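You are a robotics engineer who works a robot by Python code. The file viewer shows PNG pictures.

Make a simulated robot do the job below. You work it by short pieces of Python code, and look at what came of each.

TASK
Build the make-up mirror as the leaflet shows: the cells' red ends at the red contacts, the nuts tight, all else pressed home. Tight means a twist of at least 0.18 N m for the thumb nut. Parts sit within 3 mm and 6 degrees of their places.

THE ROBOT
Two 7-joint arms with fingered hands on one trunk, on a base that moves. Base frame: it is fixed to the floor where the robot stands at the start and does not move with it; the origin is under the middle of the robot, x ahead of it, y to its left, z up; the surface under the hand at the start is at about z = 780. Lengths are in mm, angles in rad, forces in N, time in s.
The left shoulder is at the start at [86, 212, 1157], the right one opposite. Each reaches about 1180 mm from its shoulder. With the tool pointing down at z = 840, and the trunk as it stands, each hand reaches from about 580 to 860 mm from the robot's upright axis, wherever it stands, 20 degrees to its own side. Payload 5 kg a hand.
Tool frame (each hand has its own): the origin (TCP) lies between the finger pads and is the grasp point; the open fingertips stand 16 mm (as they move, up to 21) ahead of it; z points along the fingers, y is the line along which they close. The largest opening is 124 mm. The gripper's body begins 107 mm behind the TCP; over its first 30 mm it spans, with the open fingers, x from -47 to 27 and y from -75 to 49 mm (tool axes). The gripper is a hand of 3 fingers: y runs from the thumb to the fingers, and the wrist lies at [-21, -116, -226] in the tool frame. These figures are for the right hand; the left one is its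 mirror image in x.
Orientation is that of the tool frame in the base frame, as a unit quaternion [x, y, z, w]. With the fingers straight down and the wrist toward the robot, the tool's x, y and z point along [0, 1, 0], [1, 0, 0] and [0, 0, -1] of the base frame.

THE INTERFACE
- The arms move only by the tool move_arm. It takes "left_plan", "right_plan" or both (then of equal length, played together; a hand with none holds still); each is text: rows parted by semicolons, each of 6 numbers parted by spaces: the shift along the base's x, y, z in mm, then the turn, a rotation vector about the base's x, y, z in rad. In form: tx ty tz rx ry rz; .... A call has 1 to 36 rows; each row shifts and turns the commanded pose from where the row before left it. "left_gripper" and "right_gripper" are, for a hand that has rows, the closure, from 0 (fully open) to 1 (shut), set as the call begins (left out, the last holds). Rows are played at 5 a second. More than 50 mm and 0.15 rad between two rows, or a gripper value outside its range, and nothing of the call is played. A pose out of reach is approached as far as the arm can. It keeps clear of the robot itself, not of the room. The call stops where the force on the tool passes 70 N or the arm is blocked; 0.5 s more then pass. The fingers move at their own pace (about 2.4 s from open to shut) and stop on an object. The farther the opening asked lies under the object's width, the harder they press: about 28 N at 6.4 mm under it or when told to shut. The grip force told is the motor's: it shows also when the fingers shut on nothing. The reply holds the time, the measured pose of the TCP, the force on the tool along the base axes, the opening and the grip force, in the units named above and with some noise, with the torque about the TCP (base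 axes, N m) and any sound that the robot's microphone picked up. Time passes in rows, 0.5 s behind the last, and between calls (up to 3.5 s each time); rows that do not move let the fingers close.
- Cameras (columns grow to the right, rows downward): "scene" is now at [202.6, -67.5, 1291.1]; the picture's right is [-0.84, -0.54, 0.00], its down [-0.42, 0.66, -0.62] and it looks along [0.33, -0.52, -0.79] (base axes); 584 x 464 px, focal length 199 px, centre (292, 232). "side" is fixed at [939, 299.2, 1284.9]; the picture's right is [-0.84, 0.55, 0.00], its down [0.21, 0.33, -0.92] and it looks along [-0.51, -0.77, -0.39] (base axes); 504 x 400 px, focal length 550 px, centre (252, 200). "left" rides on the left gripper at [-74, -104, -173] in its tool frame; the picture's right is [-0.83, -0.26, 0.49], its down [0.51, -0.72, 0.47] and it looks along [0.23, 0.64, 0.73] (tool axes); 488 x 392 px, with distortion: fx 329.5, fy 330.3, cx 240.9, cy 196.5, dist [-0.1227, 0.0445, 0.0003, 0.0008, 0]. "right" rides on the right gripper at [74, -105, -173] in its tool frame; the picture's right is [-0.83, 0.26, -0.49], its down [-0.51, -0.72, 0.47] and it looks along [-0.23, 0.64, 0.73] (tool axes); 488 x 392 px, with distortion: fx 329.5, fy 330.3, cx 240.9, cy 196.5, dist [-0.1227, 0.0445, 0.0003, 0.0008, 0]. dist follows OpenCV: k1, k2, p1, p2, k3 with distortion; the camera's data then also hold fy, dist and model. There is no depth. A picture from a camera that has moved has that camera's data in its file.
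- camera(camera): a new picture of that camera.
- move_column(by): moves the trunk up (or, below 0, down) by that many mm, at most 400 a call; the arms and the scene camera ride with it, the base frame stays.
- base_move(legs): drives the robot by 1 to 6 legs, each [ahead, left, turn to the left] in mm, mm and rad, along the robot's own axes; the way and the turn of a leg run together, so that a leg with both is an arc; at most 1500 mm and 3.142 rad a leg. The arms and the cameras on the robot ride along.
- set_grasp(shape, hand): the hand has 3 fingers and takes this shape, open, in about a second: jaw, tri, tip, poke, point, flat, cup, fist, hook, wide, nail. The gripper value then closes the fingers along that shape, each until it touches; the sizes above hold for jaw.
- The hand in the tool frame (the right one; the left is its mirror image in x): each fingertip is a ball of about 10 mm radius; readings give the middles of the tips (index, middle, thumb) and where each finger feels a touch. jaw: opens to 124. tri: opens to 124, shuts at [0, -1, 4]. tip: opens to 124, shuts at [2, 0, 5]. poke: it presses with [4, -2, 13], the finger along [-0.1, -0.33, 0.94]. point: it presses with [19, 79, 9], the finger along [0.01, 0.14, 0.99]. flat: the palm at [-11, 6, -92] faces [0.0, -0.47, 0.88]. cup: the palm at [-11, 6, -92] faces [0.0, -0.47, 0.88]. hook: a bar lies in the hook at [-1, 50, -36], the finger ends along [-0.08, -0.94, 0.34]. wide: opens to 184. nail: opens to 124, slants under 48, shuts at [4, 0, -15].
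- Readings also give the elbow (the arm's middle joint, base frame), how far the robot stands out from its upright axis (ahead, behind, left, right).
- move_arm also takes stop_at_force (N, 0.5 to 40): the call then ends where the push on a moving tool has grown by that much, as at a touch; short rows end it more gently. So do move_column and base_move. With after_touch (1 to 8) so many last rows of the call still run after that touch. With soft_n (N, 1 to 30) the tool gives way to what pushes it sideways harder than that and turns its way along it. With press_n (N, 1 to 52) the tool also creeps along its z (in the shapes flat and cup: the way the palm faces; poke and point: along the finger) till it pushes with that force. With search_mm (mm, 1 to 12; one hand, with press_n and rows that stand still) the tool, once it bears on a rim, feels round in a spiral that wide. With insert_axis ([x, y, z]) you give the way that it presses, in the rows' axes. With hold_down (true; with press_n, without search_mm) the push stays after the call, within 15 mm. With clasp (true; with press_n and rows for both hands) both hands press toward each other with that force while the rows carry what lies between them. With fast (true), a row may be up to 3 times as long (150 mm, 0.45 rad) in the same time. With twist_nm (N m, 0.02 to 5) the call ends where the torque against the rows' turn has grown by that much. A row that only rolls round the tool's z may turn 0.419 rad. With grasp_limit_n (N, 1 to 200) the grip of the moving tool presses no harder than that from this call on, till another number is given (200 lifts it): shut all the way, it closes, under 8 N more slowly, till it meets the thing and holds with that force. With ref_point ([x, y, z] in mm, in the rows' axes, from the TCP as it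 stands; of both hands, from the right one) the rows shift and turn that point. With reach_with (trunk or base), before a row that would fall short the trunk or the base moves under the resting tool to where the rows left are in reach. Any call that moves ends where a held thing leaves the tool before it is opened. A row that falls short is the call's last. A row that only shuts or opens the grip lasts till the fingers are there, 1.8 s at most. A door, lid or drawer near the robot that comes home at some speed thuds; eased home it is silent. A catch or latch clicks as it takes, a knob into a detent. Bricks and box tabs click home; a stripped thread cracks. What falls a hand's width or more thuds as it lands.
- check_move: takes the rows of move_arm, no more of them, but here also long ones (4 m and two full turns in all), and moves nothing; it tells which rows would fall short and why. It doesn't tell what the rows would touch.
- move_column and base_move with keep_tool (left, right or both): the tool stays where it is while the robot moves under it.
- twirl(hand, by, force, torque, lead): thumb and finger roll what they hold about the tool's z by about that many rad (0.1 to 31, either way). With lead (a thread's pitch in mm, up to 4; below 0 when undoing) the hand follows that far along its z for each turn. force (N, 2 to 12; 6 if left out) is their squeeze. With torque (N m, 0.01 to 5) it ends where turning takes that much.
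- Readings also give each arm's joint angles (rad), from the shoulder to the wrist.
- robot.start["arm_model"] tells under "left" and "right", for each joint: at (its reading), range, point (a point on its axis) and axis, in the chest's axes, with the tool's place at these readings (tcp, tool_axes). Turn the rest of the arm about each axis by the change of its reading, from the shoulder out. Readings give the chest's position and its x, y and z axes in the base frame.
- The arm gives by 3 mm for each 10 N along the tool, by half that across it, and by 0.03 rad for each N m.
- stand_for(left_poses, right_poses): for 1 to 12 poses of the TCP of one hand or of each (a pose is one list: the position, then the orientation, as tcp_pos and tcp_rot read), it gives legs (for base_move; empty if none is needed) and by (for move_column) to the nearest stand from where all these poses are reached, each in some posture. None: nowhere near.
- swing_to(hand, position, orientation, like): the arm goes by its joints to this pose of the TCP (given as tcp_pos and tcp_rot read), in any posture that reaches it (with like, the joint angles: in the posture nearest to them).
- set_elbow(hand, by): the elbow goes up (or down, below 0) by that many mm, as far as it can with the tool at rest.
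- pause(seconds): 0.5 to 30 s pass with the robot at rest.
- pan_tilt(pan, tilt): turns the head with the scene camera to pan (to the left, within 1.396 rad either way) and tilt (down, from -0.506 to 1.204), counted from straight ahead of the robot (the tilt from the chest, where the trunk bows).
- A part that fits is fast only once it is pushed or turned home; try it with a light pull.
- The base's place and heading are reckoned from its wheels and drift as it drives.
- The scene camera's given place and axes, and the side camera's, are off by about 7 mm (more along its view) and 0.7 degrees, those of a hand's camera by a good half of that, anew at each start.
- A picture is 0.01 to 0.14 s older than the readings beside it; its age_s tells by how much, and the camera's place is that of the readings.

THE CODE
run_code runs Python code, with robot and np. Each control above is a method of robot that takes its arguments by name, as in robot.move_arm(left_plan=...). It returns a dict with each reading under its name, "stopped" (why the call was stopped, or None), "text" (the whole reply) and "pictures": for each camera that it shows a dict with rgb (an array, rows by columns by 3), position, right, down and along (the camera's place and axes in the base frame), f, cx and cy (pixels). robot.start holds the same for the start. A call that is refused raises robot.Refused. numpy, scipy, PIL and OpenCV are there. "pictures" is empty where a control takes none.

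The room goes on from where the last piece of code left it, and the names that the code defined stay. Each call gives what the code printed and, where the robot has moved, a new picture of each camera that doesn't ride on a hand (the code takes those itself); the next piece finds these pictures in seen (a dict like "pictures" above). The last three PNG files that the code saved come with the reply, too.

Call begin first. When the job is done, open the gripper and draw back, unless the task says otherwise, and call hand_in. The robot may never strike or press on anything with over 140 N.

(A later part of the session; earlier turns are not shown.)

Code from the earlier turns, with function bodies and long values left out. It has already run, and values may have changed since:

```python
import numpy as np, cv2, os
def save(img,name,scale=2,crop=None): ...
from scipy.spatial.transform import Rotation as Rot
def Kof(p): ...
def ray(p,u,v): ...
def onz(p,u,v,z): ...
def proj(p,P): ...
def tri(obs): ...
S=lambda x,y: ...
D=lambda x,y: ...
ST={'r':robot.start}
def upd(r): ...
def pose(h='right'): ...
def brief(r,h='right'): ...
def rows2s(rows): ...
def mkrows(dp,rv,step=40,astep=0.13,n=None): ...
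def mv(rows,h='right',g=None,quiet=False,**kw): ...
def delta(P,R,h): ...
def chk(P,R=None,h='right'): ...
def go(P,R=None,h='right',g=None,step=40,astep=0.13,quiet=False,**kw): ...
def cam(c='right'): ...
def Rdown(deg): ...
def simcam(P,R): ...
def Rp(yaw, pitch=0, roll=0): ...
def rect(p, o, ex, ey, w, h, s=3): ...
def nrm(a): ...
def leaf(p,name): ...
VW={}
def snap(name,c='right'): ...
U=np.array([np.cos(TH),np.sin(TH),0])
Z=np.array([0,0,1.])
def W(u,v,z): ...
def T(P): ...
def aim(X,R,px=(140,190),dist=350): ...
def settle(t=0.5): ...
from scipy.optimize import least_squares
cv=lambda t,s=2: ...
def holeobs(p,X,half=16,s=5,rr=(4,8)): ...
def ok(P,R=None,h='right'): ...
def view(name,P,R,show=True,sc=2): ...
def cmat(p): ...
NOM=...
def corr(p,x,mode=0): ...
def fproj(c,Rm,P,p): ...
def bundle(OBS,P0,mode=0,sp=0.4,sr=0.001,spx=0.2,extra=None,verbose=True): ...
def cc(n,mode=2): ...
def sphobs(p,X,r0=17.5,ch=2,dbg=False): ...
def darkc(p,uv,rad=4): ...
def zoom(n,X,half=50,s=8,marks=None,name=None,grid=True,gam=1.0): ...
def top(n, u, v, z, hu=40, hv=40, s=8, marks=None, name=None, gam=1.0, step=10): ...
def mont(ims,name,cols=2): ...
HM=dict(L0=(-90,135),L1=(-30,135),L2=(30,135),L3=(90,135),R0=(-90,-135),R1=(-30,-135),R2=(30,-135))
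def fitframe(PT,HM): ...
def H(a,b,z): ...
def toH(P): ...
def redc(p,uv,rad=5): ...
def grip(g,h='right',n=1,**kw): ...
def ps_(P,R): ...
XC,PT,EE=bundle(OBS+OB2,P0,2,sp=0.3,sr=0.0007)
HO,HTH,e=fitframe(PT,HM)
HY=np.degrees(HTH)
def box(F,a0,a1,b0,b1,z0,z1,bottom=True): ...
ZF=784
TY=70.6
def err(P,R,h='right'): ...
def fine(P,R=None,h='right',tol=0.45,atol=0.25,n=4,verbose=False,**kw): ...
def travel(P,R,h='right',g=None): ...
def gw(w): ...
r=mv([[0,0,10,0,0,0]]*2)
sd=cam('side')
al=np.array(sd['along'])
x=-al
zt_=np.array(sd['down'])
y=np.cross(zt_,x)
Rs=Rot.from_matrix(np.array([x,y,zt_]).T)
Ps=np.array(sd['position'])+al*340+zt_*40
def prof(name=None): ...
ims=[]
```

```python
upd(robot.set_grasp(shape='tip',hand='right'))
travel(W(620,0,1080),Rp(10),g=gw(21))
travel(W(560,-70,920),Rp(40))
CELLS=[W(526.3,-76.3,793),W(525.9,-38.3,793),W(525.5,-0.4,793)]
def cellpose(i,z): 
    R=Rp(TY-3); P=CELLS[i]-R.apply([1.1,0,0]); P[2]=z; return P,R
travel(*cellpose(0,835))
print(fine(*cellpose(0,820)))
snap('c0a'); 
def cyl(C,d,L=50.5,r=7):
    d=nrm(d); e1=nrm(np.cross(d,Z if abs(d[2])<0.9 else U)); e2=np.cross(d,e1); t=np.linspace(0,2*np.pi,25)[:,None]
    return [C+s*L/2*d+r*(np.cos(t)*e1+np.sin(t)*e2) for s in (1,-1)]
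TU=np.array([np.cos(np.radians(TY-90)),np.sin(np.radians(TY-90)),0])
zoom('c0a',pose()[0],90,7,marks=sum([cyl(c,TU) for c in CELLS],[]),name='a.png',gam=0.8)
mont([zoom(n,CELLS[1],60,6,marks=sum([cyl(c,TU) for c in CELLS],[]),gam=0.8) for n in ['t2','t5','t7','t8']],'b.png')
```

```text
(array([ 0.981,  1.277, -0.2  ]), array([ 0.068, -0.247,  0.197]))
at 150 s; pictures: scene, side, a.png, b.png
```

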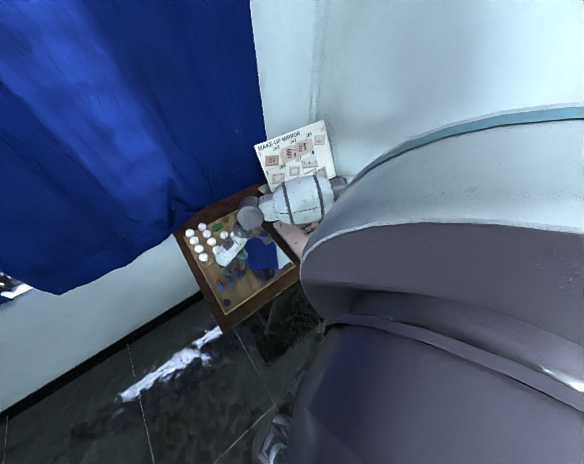

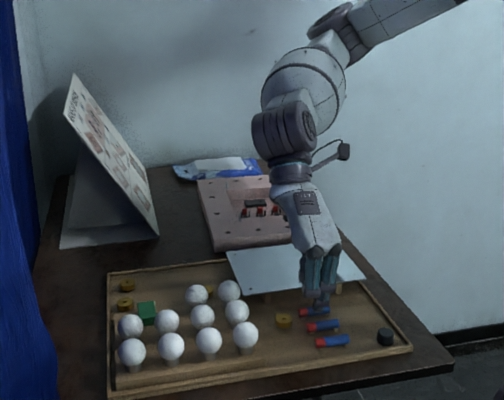

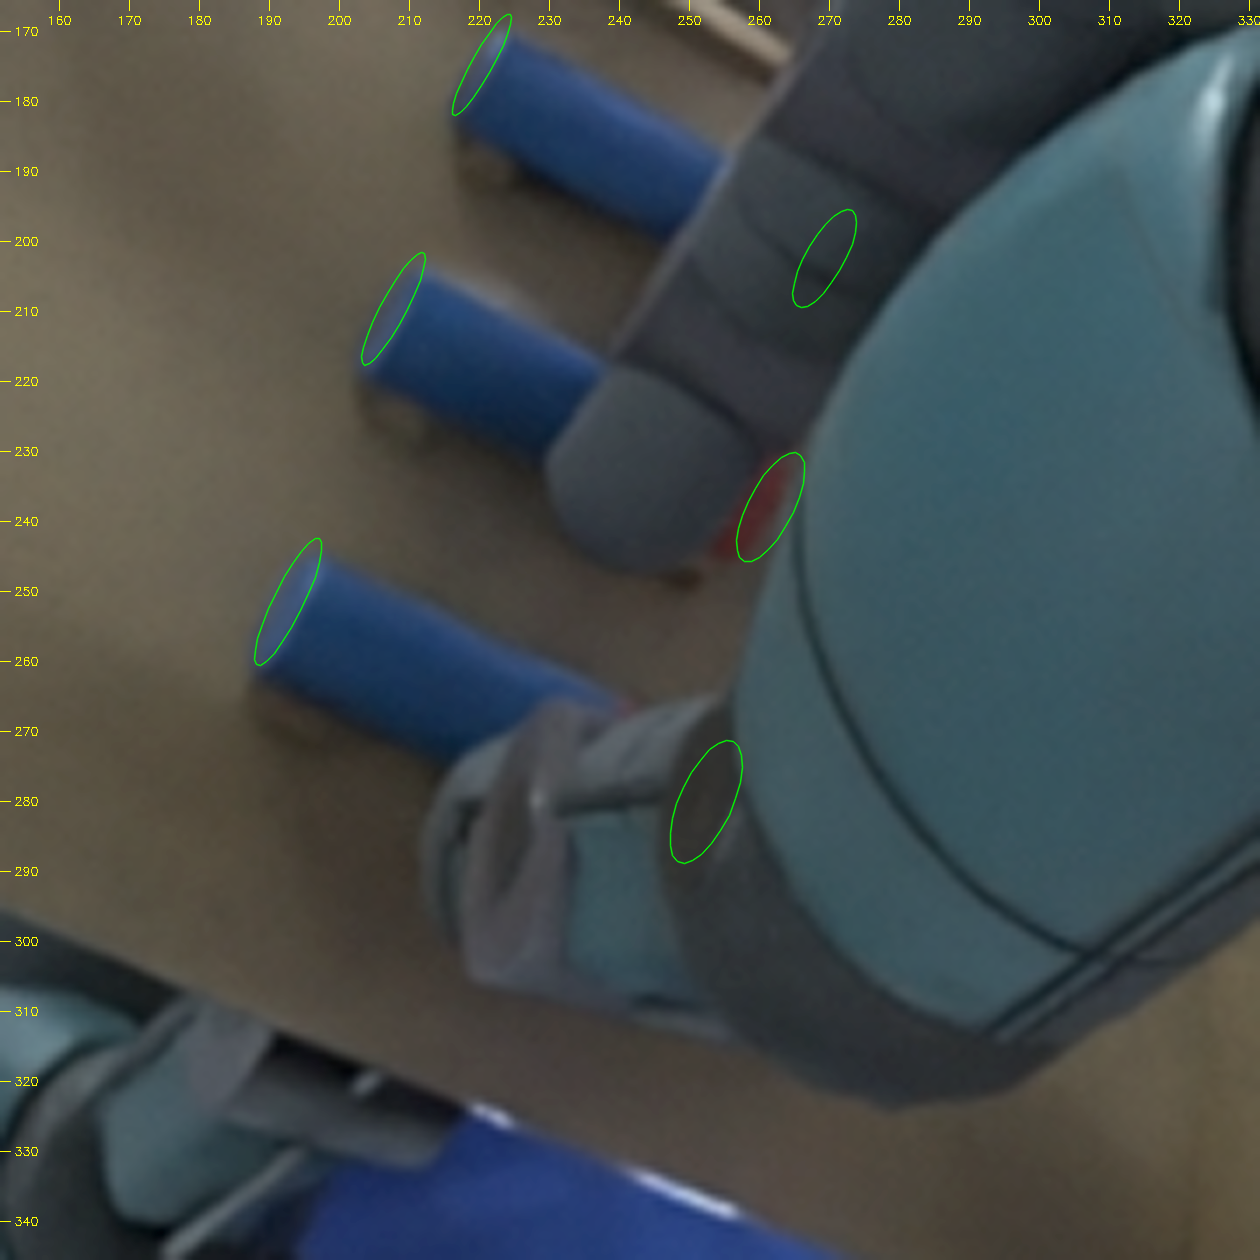

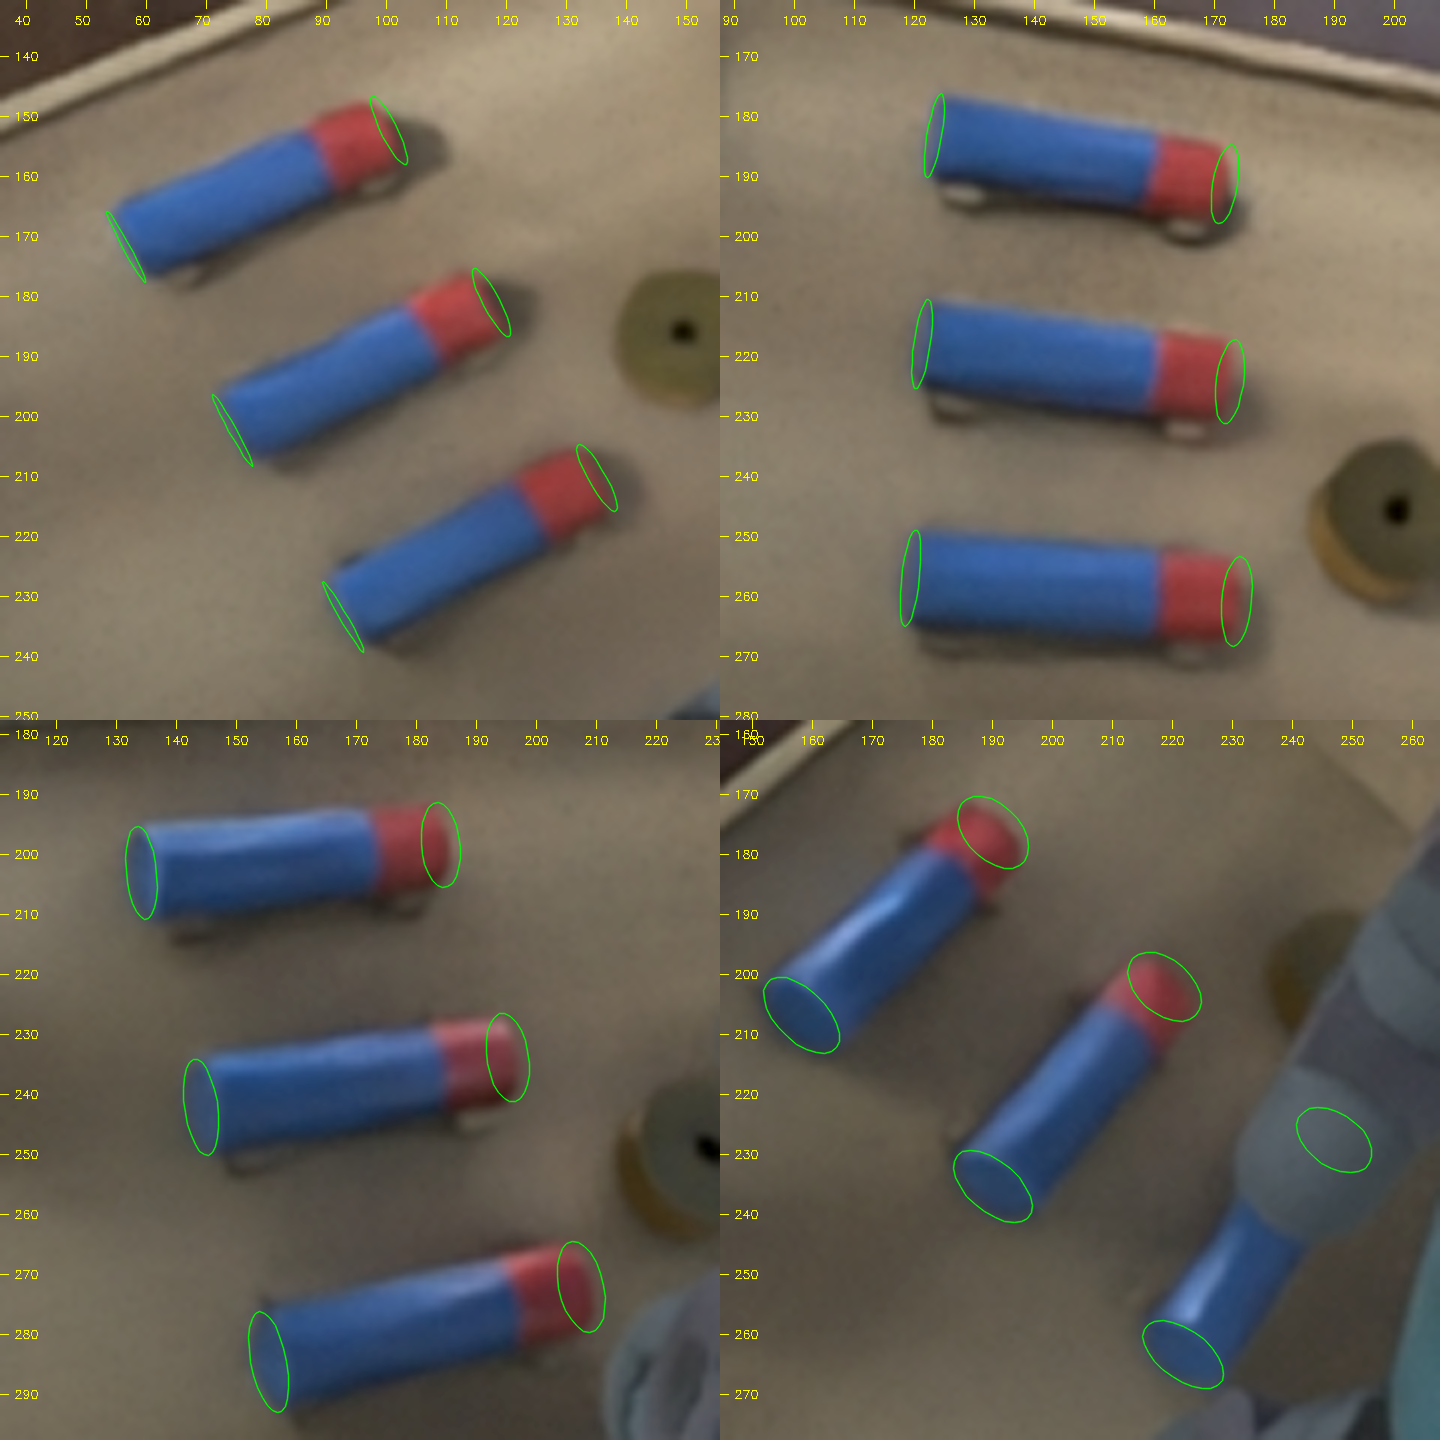

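```python
CELLS=[c-0.6*U for c in CELLS]; CL=49.3
def est(h='right'):
    p=cam(h); t,R=pose(h)
    Rc=cmat(p)*NOM['R'].inv(); tc=np.array(p['position'])-Rc.apply(NOM['pos'])
    return 0.6*t+0.4*tc,Rot.concatenate([R,Rc]).mean()
def fine(P,R=None,h='right',tol=0.5,atol=0.3,n=4,verbose=False,**kw):
    for i in range(n+1):
        t,q=est(h); dp=np.array(P)-t; rv=np.zeros(3) if R is None else (R*q.inv()).as_rotvec()
        if verbose: print('  err',dp.round(2),np.degrees(rv).round(2))
        if i==n or (np.linalg.norm(dp)<tol and np.degrees(np.linalg.norm(rv))<atol): break
        g=1 if np.linalg.norm(dp)>2 else 0.6; g2=1 if np.linalg.norm(rv)>0.015 else 0.6
        r=mv(mkrows(dp*g,rv*g2,20,0.1)+[[0]*6]*2,h,quiet=True,**kw)
        if r['stopped']: print('STOP',r['stopped']); break
    return dp.round(2),np.degrees(rv).round(2)
def info(r=None,h='right'):
    r=r or ST['r']
    L=[l for l in r['text'].split('\n') if not any(l.startswith(k) for k in ('left_','right_','clock','trunk travel','robot x','stands out','chest','head pan','right joints allow','left joints allow'))]
    P=np.array(r[h+'_tcp_pos'])
    print('t',r['clock'],'T',T(P).round(1),'H',toH(P).round(1)[:2],'F',r.get(h+'_mean force',r[h+'_ft_force']),'M',r[h+'_moment'],'w',r[h+'_grip_width'],'gf',r[h+'_grip_force'],'touch',r.get(h+'_touch'),'|',' / '.join(L))
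def down(d,f=3,step=1.5,**kw):
    n=int(np.ceil(d/step)); r=mv([[0,0,-d/n,0,0,0]]*n,quiet=True,stop_at_force=f,**kw); info(r); return r
def up(d,step=8,g=None,**kw):
    n=int(np.ceil(d/step)); r=mv([[0,0,d/n,0,0,0]]*n,g=g,quiet=True,**kw); info(r); return r
print(fine(*cellpose(0,820),verbose=True))
r=down(16,2.5)
print(fine(*cellpose(0,804.3),n=1))
r=grip(1,n=5,grasp_limit_n=7); info(); print(r['right_fingertips'])
r=up(20,4); print(r['right_fingertips']); r=settle(); info()
snap('c0b'); zoom('c0b',pose()[0],90,7,name='a.png',gam=0.8)
```

```text
  err [ 0.19  1.68 -0.45] [ 0.07 -0.28  0.18]
  err [-1.34  0.09  0.12] [ 0.07 -0.24  0.11]
  err [ 0.09 -0.09 -0.49] [-0.22  0.18  0.18]
  err [-0.11 -0.09 -0.42] [-0.21  0.18  0.12]
  err [ 0.68 -0.26  0.38] [ 0.   -0.2  -0.39]
(array([ 0.68, -0.26,  0.38]), array([ 0.  , -0.2 , -0.39]))
t 155.0 T [525.3 -77.1 803.4] H [ -4.3 394.1] F [0.1, -0.3, 0.3] M [-0.01, 0.0, -0.01] w 19.8 gf 0.0 touch None | 
(array([1.05, 0.53, 0.38]), array([0.48, 0.01, 0.11]))
t 157.6 T [525.6 -77.  803.6] H [ -4.  394.2] F [0.31, 0.44, 0.48] M [0.04, 0.02, -0.01] w 7.7 gf 6.9 touch [[3.5, 6.7, 6.9], None, [1.3, -5.0, 7.1]] | 
[[3.5, 13.9, 5.4], [-13.2, -3.5, -69.2], [-1.4, -12.7, 2.2]]
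t 158.9 T [528.  -75.5 824.5] H [ -1.7 395.8] F [0.4, 0.8, -0.6] M [-0.01, 0.01, -0.04] w 7.5 gf 7.1 touch [[2.8, 6.8, 7.7], None, [0.6, -4.5, 7.0]] | 
[[3.5, 13.9, 5.4], [-13.2, -3.3, -71.4], [-1.4, -12.7, 2.2]]
t 159.4 T [527.6 -75.3 824.1] H [ -2.1 395.9] F [0.48, -0.23, -0.32] M [-0.01, 0.02, 0.01] w 7.3 gf 7.2 touch [[3.0, 6.1, 6.6], None, [1.6, -5.2, 6.9]] |
at 159 s; pictures: scene, side, a.png
```

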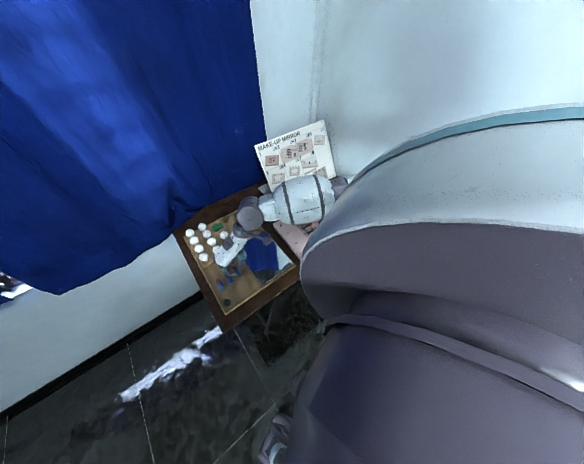

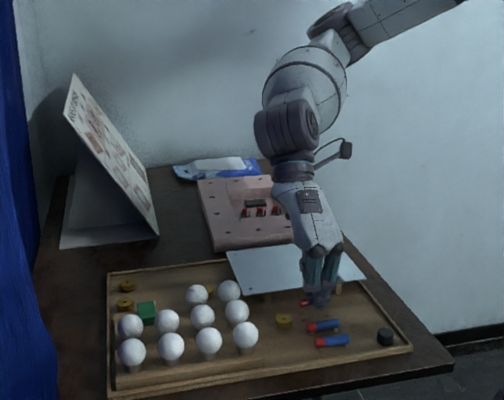

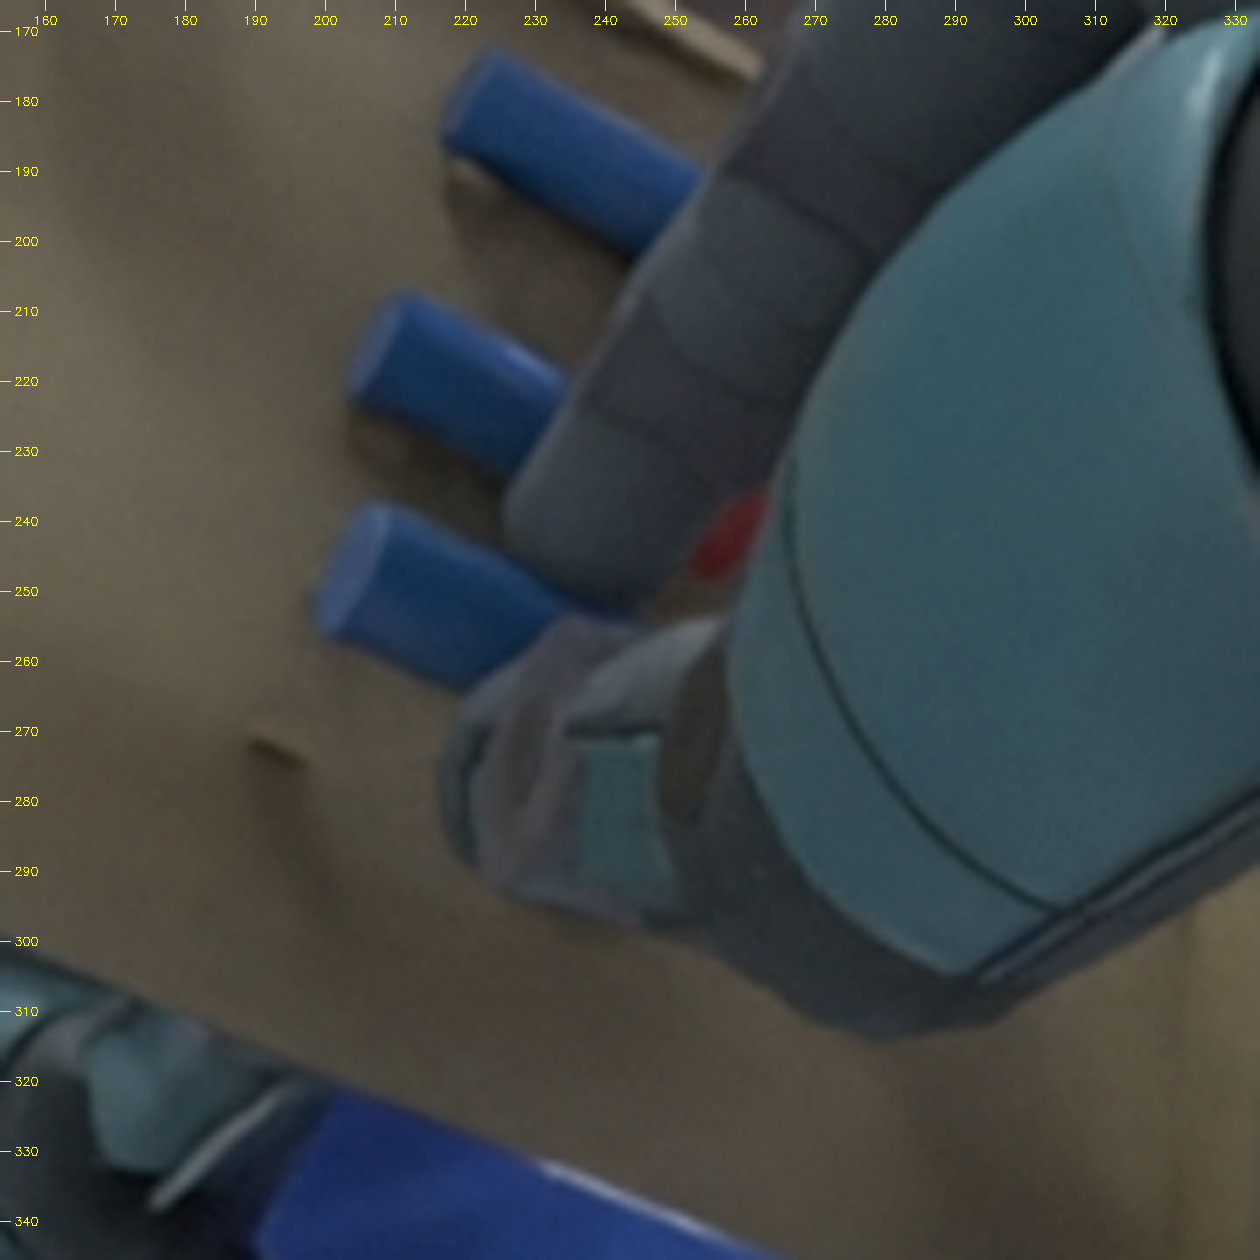

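```python
def tool(n):
    # camera model in the tool frame (no pose noise)
    p=VW[n]; q=dict(p); Rc=NOM['R']*Rot.from_rotvec(XC[3:]); q['position']=NOM['pos']+NOM['R'].apply(XC[:3]); q['right'],q['down'],q['along']=Rc.as_matrix().T
    return q
def zoomp(p,uv,half=50,s=8,marks=None,name=None,gam=0.8,grid=True):
    global cc
    c0=cc; cc=lambda n:p
    try: return zoom('x',uv,half,s,marks,name,grid,gam)
    finally: cc=c0
Rg=Rp(TY-3)
Ct=Rg.inv().apply(CELLS[0]-W(525.6,-77,803.6)); Dt=Rg.inv().apply(TU); print(Ct,Dt)
travel(W(527,-76,860),Rg)
view('c0c',W(530,-190,850),Rp(0),show=False)
p,R=pose(); Cw=p+R.apply(Ct); Dw=R.apply(Dt)
def mir(L,zm=809.3): return [np.c_[np.atleast_2d(m)[:,:2],2*zm-np.atleast_2d(m)[:,2]] if np.ndim(m)==2 else np.r_[m[:2],2*zm-m[2]] for m in L]
M=cyl(Cw,Dw,CL)
zoom('c0c',(205,260),80,8,marks=M+mir(M),name='a.png',gam=0.7)
info()
```

```text
[-0.071  0.704 10.6  ] [-0.999  0.052  0.   ]
c0c [ 530.8 -188.6  850.4] elbow [ 229. -625. 1199.] None
t 163.8 T [ 530.8 -188.6  850.4] H [  5.3 282.8] F [0.07, -0.22, -0.23] M [0.0, -0.03, 0.01] w 4.9 gf 6.6 touch [[3.5, 6.5, 8.3], None, [2.3, -5.9, 8.1]] |
at 164 s; pictures: scene, side, a.png
```

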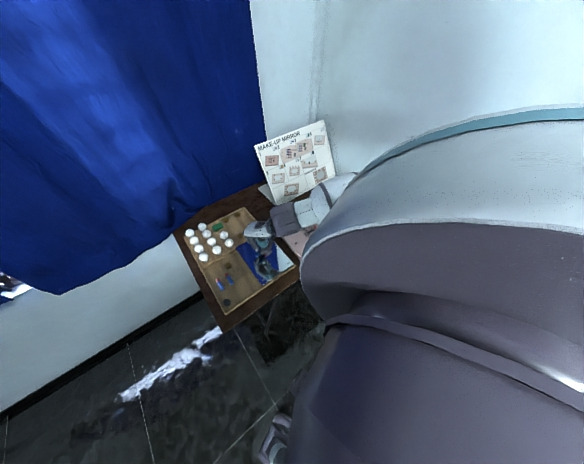

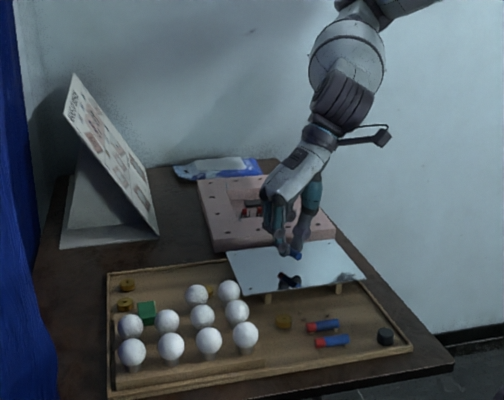

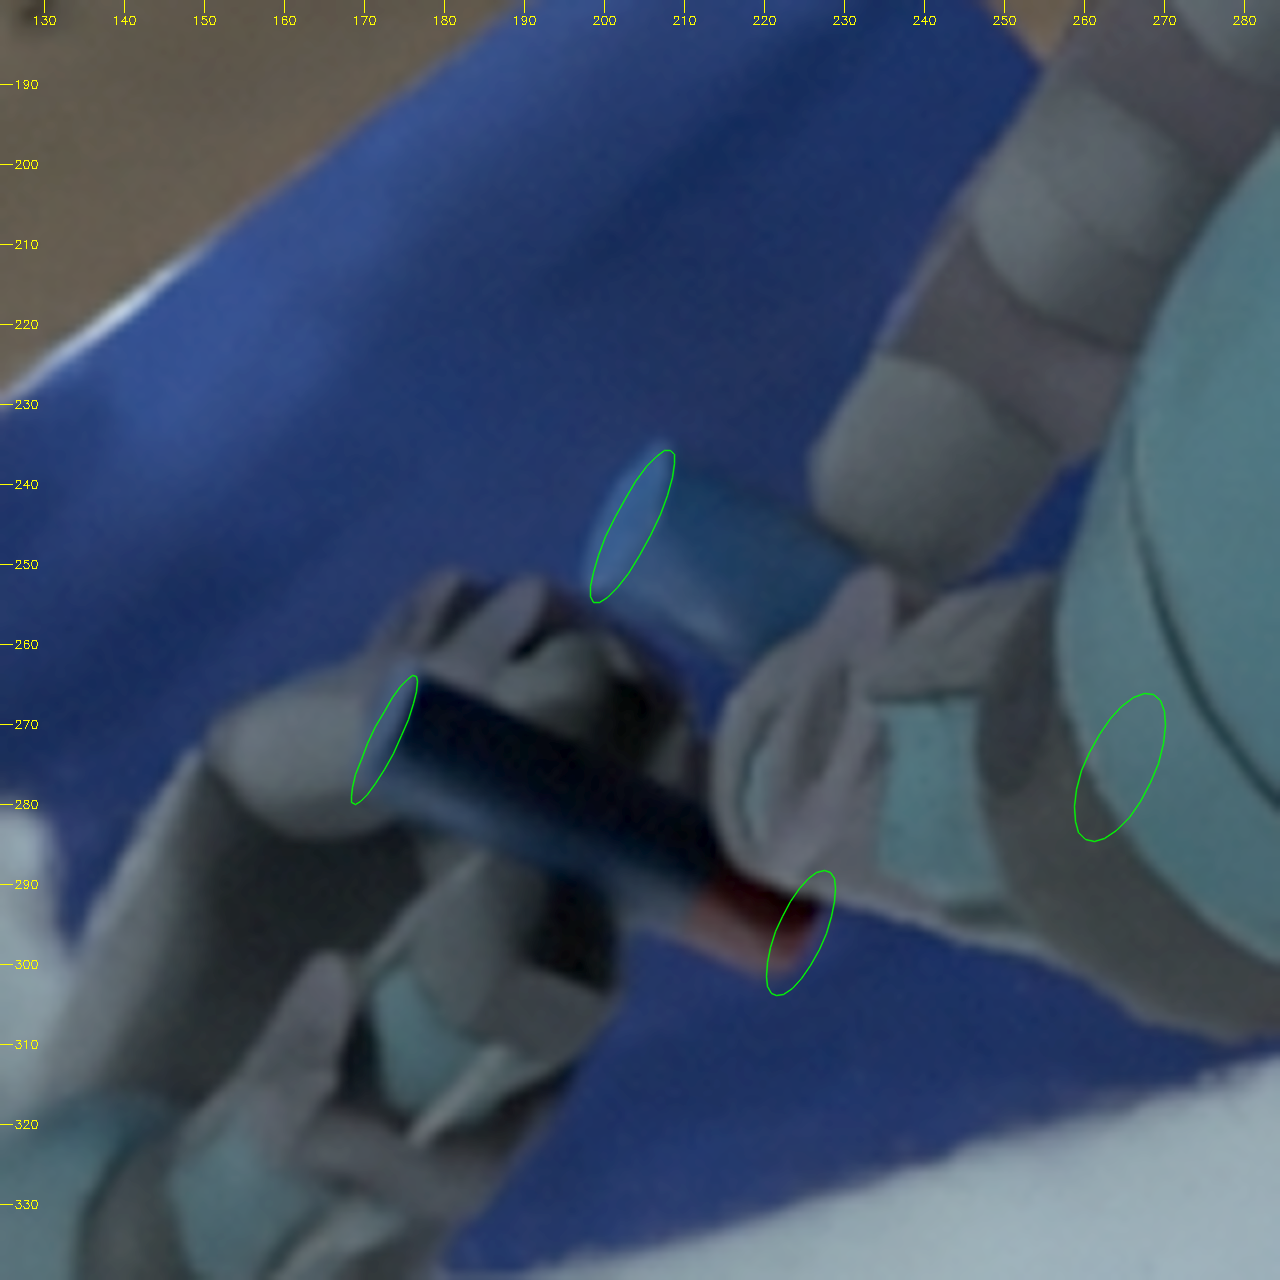

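```python
Ct=np.array([1.0,1.0,10.8])
def HA(): return np.array([np.cos(HTH),np.sin(HTH),0])
def HB(): return np.array([-np.sin(HTH),np.cos(HTH),0])
def cellplace(a,b,z,tilt,dyaw=0):
    R=Rot.from_rotvec(-np.radians(tilt)*HB())*Rp(HY-3+dyaw)
    return H(a,b,z)-R.apply(Ct),R
def clipmodel(a):
    M=box(H,a-6,a+6,5.5,8,ZF,ZF+14,False)+box(H,a-6,a+6,60,62.5,ZF,ZF+14,False)
    for b in (18,50):
        for s in (1,-1): M+=box(H,a+s*7.5,a+s*10,b-3,b+3,ZF,ZF+10,False)
    return M
def relock(n,keys=None):
    # small shift of this view's camera so that the housing's holes fit
    EE.pop(n,None); p=cc(n); ob=[]
    for k,ab in ALLH.items():
        if keys is not None and k not in keys: continue
        X=H(*ab,ZT); o=holeobs(p,X)
        if o is not None: ob.append((k,X,o[0]))
    if not ob: print('no holes'); return None
    def res(x):
        EE[n]=x; q=cc(n); return np.concatenate([(proj(q,X)[0]-uv)/0.2 for k,X,uv in ob]+[x[:3]/0.6,x[3:]/1.0])
    s=least_squares(res,np.zeros(6),diff_step=None,jac=lambda x:np.array([(res(x+1e-2*e)-res(x))/1e-2 for e in np.eye(6)]).T)
    EE[n]=s.x; print('relock',n,[k for k,_,_ in ob],'shift',T(s.x[:3]).round(2),'rot mrad',s.x[3:].round(1),'rms',(np.sqrt(np.mean(res(s.x)[:-6]**2))*0.2).round(2))
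    return s.x
ALLH=dict(HM); ALLH.update(R3=(90,-135),B1=(97.5,45),B2=(97.5,-45)); ZT=809.7
def heldw(n,Ct,Dt):
    # held cell in the world as this view's (corrected) camera has it
    p=cc(n); q=tool(n); Rw=cmat(p)*cmat(q).inv(); return p['position']+Rw.apply(Ct-q['position']),Rw.apply(Dt)
travel(W(530,-190,875),Rp(0))
travel(*cellplace(34,34,860,8))
travel(*cellplace(34,34,822,8))
print(fine(*cellplace(34,34,812,8),n=2)); info()
snap('c0d'); relock('c0d')
Cw,Dw=heldw('c0d',Ct,Dt); print(toH(Cw),Dw@HA(),Dw[2])
zoom('c0d',(205,255),70,9,marks=cyl(Cw,Dw,CL)+clipmodel(34)+clipmodel(0),name='a.png',gam=0.7)
```

```text
Traceback (most recent call last):
  File "code30", line 31, in <module>
    travel(*cellplace(34,34,860,8))
    ~~~~~~^^^^^^^^^^^^^^^^^^^^^^^^^
  File "code25", line 17, in travel
    if r['stopped']: raise RuntimeError(r['stopped'])
                     ^^^^^^^^^^^^^^^^^^^^^^^^^^^^^^^^
RuntimeError: stopped in row 6 (right hand): the held thing left the tool; the commanded pose is now the measured one
at 167 s; pictures: scene, side
```

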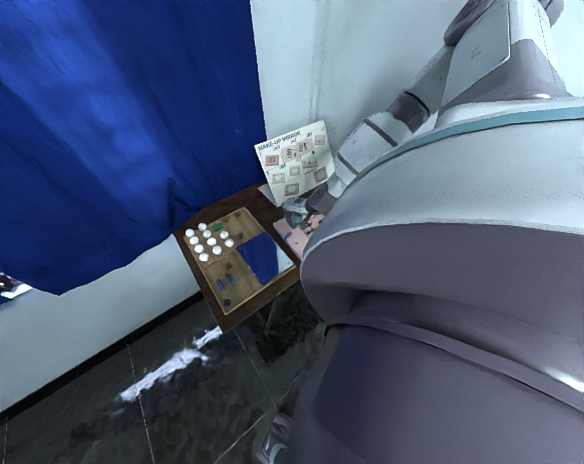

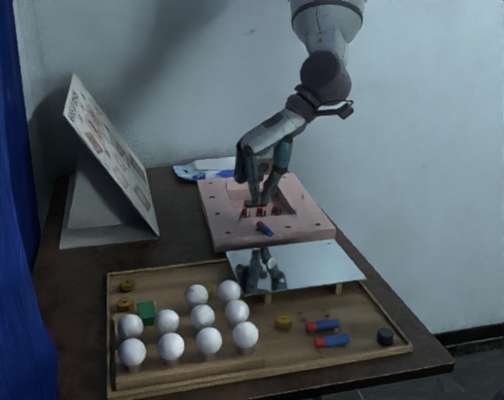

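```python
print(ST['r']['text'])
r=settle(1); info()
p,R=pose()
view('d1',W(500,-400,890),Rp(-15),sc=3)
s1=cam('side'); settle(2); s2=cam('side')
mont([cv2.resize(s['rgb'][170:270,200:340],None,fx=5,fy=5,interpolation=cv2.INTER_CUBIC) for s in (seen['side'],s1,s2)],'a.png')
```

```text
clock: 166.7
left_tcp_pos: [447.3, 332.1, 1277.6]
left_tcp_rot: [0.708, 0.706, -0.001, -0.001]
left_ft_force: [-0.1, -0.2, 0.3]
left_moment: [0.02, 0.0, 0.04]
left_grip_width: 123.6
left_grip_force: 0.1
left_shape: jaw
left_fingertips: [[-8.9, 70.8, 4.2], [15.2, 72.0, 5.2], [0.0, -71.4, 1.8]]
left_joint angles: [1.318, 1.518, -0.641, 2.478, 1.4, -1.497, 0.939]
left_elbow: [78.9, 687.5, 1361.4]
right_tcp_pos: [389.4, -516.5, 872.4]
right_tcp_rot: [0.797, 0.602, 0.027, 0.037]
right_ft_force: [0.7, 0.6, -0.5]
right_moment: [0.02, 0.04, 0.03]
right_grip_width: 0.1
right_grip_force: 5.8
right_shape: tip
right_fingertips: [[2.9, 8.2, 5.4], [-13.0, -5.1, -56.4], [0.0, -8.7, 4.3]]
right_joint angles: [-0.037, 1.84, -0.759, 2.267, -0.201, -0.738, 2.152]
right_elbow: [75.1, -681.0, 1452.1]
right joints allow a turn about the tool's z of: [1.92, -0.698]
trunk travel left (down, up): [-539.0, 24.0]
robot x, y, heading: [-1.9, 1.9, -0.001]
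stands out: [543.0, 260.0, 771.0, 766.0]
chest position: [4.5, -0.1, 1361.7]
chest axes: [[0.9768, -0.0002, -0.2141], [0.0002, 1.0, -0.0001], [0.2141, 0.0001, 0.9768]]
head pan, tilt: [-1.0, 0.906]
stopped in row 6 (right hand): the held thing left the tool; the commanded pose is now the measured one
t 167.9 T [ 541.2 -351.5  872.2] H [ 21.7 120.4] F [-0.1, -0.19, 0.07] M [-0.01, 0.02, -0.01] w 0.1 gf 6.7 touch None | 
d1 [ 501.5 -399.6  892.5] elbow [ 295. -597. 1519.] None
at 174 s; pictures: scene, side, d1.png, a.png
```

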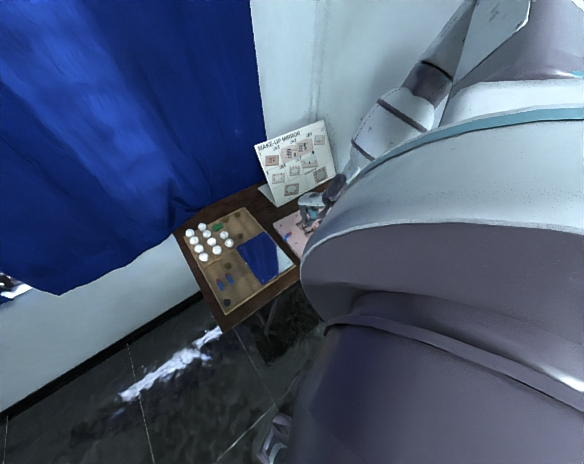

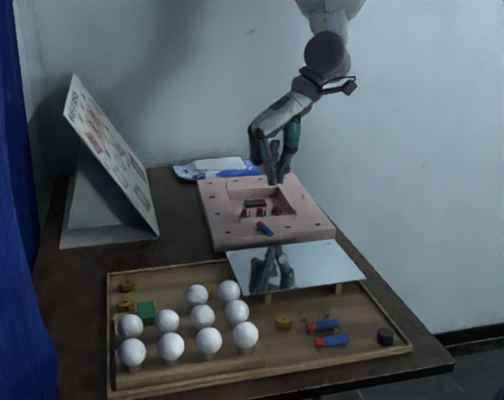

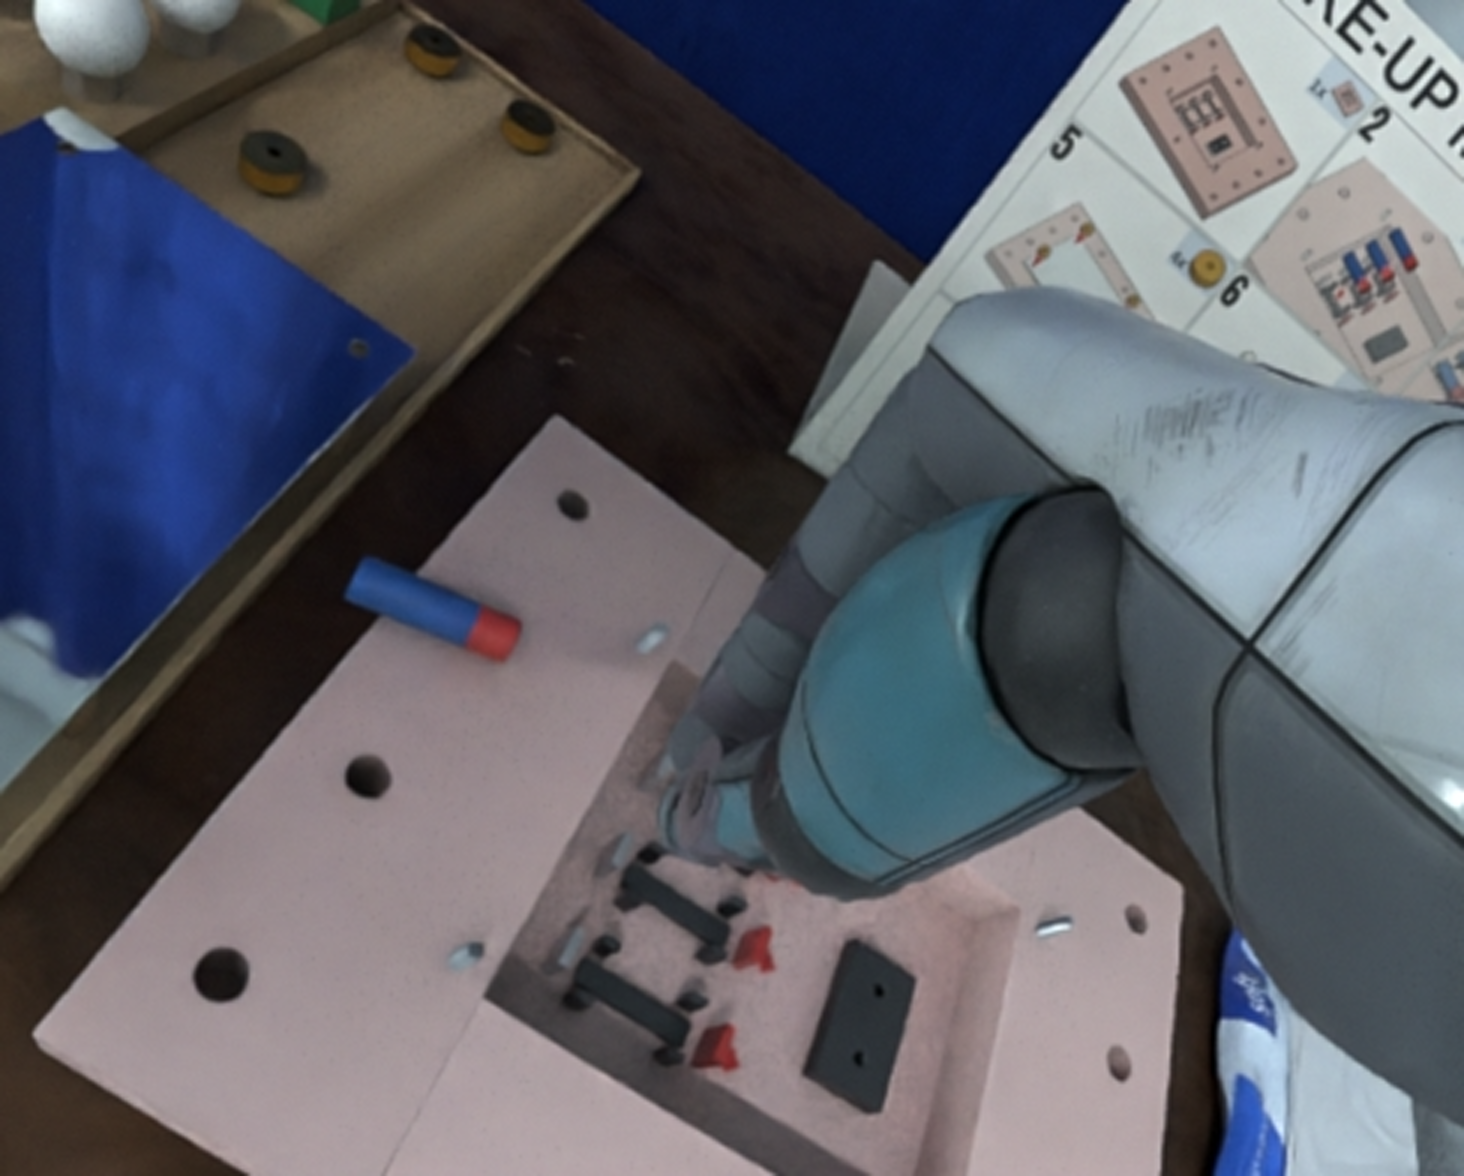

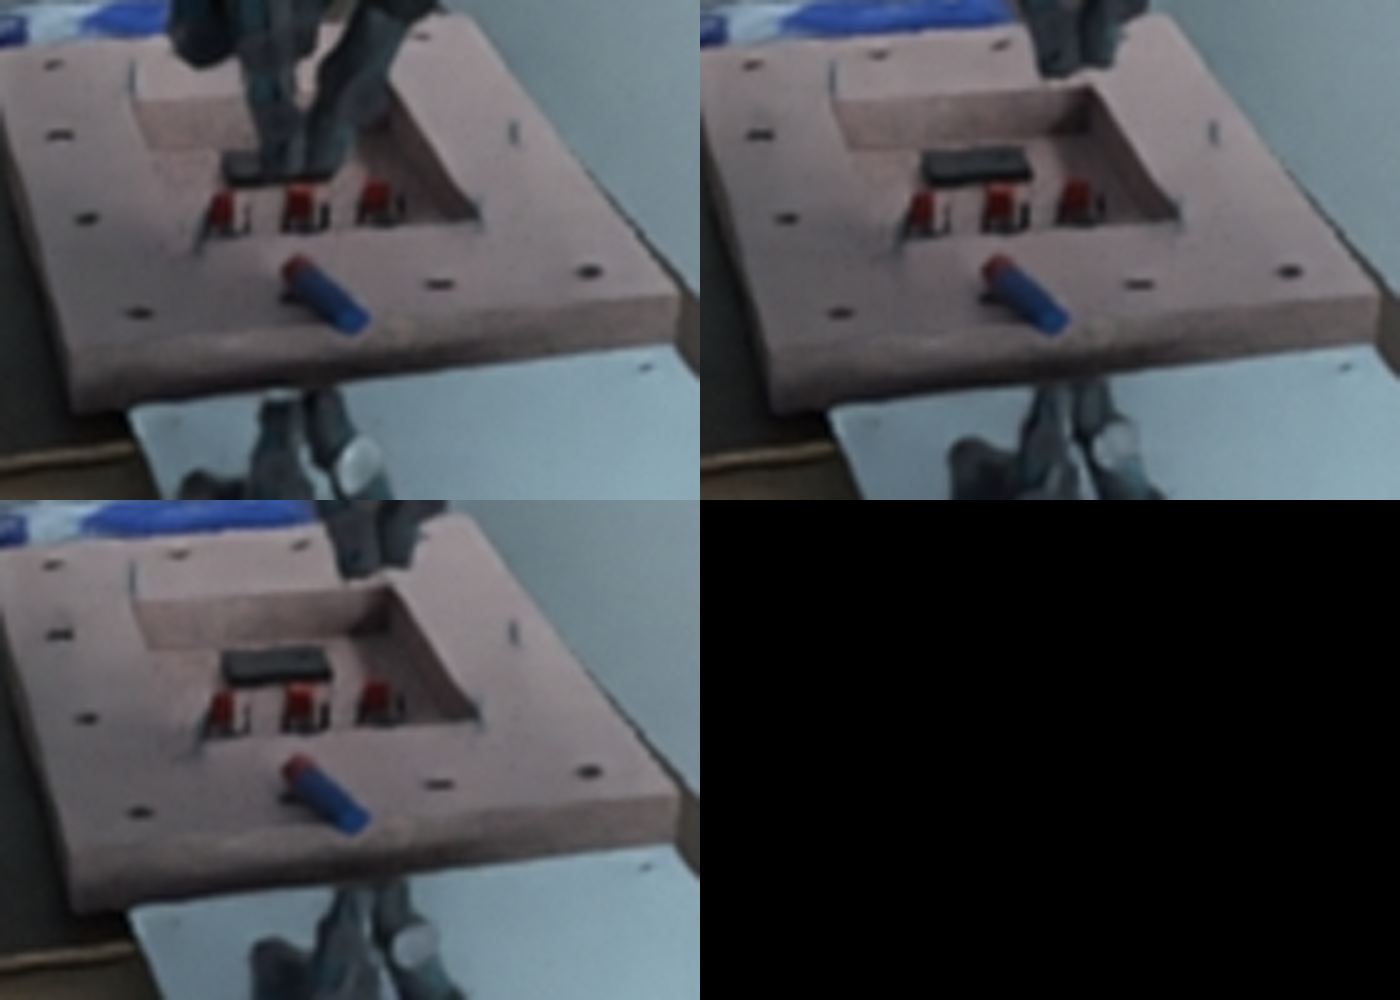

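```python
grip(gw(24),n=2,grasp_limit_n=3)
r=upd(robot.set_elbow(hand='right',by=-400)); print(r['right_joint angles'],T(r['right_elbow']),r['stopped']); info()
view('d2',W(520,-385,865),Rp(-15),show=False)
view('d3',W(545,-385,865),Rp(35),show=False)
for n in ['d1','d2','d3']: relock(n,[k for k in ALLH if k!='L2'])
def fitcyl(ns,C,yaw,z=816.7):
    # fit a lying cell by its silhouette (blue or red against the rest)
    def mask(p):
        im=p['rgb'].astype(np.float32); s=im.sum(2)+1
        return np.clip(((im[...,2]-im[...,0])/s+0.02)/0.25,0,1)+np.clip(((im[...,0]-im[...,2])/s-0.07)/0.22,0,1)
    return
mont([top(n,540,-335,816.7,40,45,8,gam=0.8) for n in ['d1','d2','d3']],'a.png')
print(ST['r']['right_joint angles'])
```

```text
[2.032, 2.101, -2.37, 2.279, 0.565, -0.735, 0.881] [  43.349 -662.636 1279.2  ] None
t 181.8 T [ 500.9 -399.3  891.5] H [-16.8  71.2] F [0.1, -0.2, 0.7] M [-0.01, 0.02, 0.04] w 23.8 gf 0.1 touch None | right hand out of reach, approached as far as the arm can: row 1
d2 [ 521.5 -386.1  864.5] elbow [  98. -663. 1285.] None
d3 [ 542.8 -382.9  865.5] elbow [ 185. -662. 1365.] None
relock d1 ['L0', 'L1', 'L3', 'R2', 'R3'] shift [-0.26  0.21  0.29] rot mrad [ 0.2 -0.1 -1. ] rms 0.09
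relock d2 ['L0', 'L1', 'L3', 'R2', 'R3'] shift [-0.65  0.33  0.2 ] rot mrad [ 0.6 -0.1 -1.5] rms 0.08
relock d3 ['L0', 'L1'] shift [-0.78 -0.04 -0.05] rot mrad [0.  0.1 0. ] rms 0.04
[1.501, 1.794, -1.97, 1.981, 1.953, -0.367, -0.874]
at 185 s; pictures: scene, side, a.png
```

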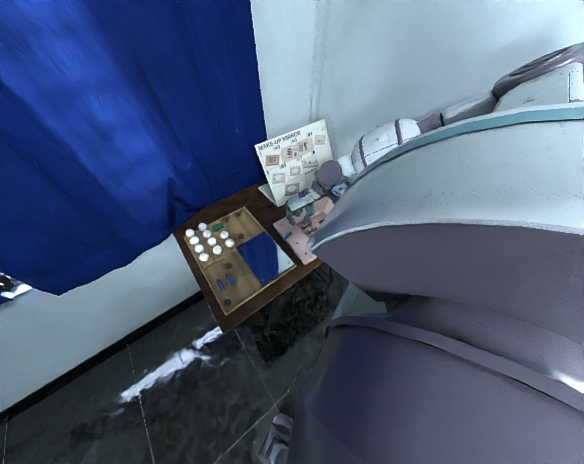

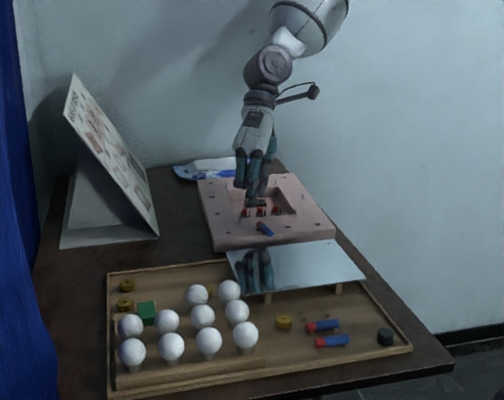

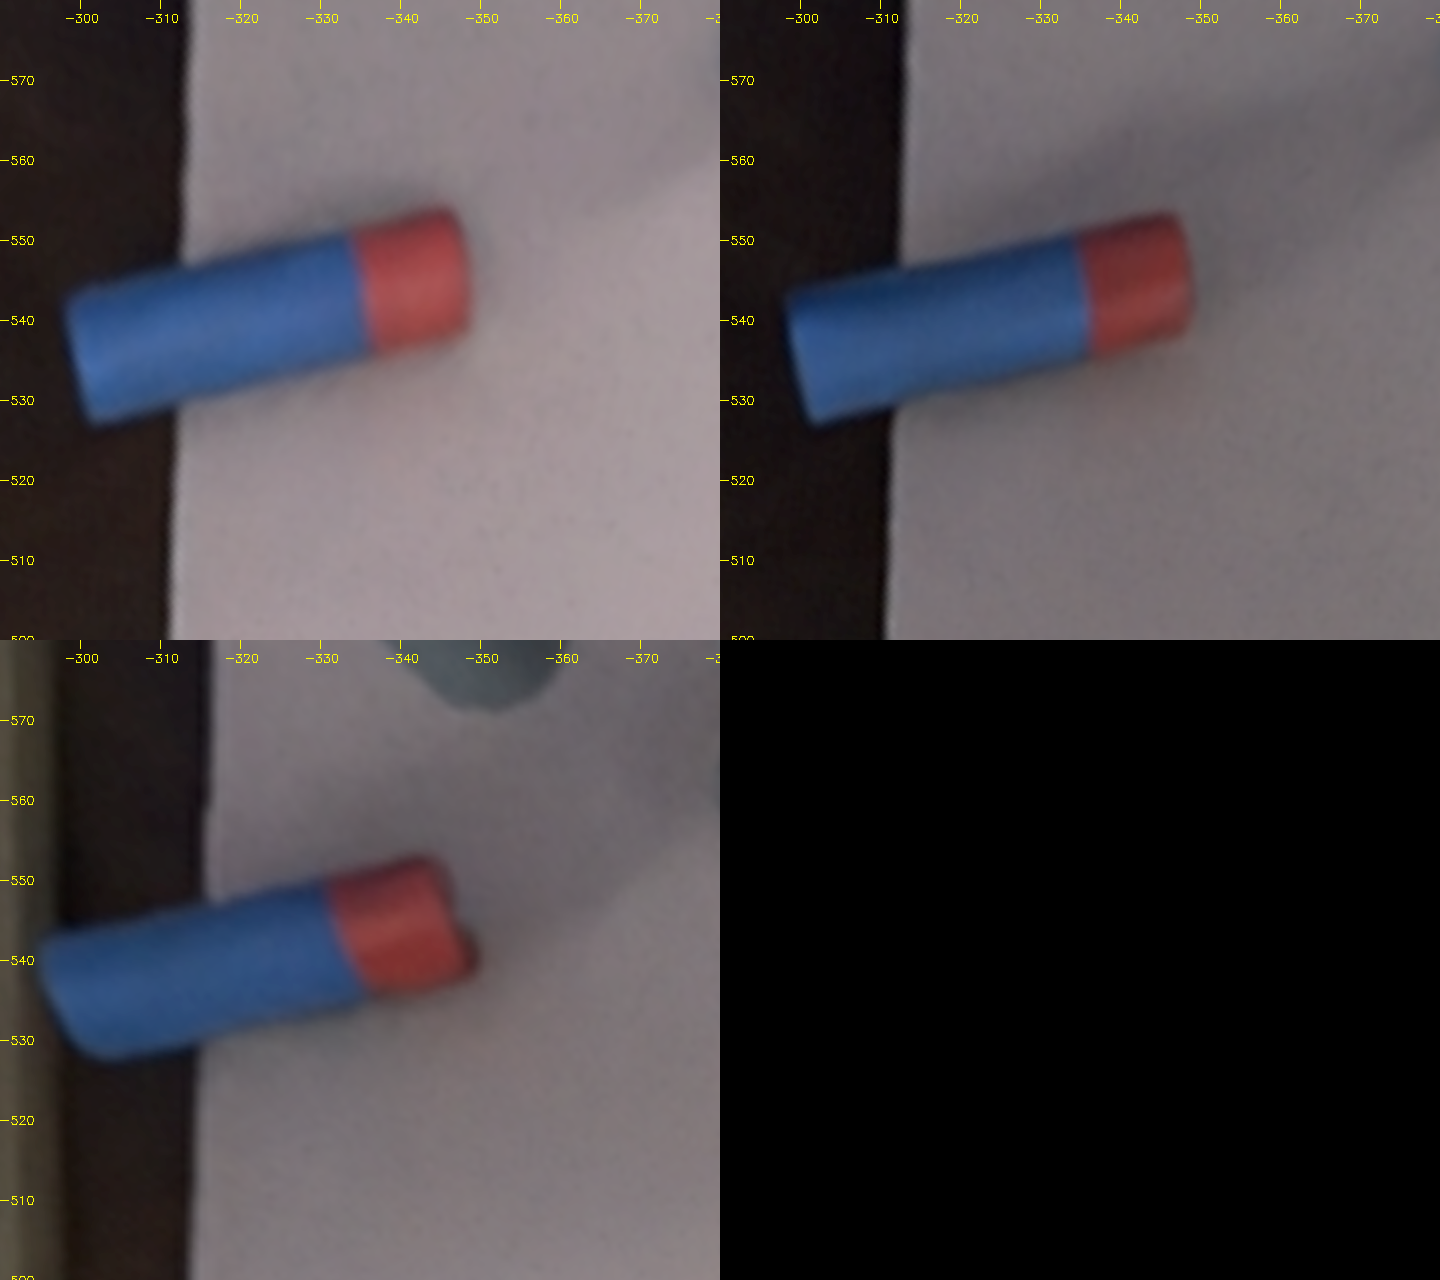

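```python
travel(W(560,-380,1000),Rp(10))
r=upd(robot.swing_to(hand='right',position=list(map(float,W(560,-380,1000))),orientation=list(map(float,Rp(-10).as_quat())),like=[0.0,0.8,0.6,2.2,1.1,-1.5,0.2])); info(); print(r['right_joint angles'],T(r['right_elbow']))
```

```text
t 193.4 T [ 561.6 -379.1 1000.2] H [43.1 93.6] F [0.1, 0.3, -0.2] M [-0.02, 0.02, 0.01] w 23.8 gf 0.1 touch None | 
[-0.253, 0.665, 0.744, 2.297, 0.848, -1.454, 0.162] [  71.334 -532.517 1022.7  ]
at 193 s; pictures: scene, side
```

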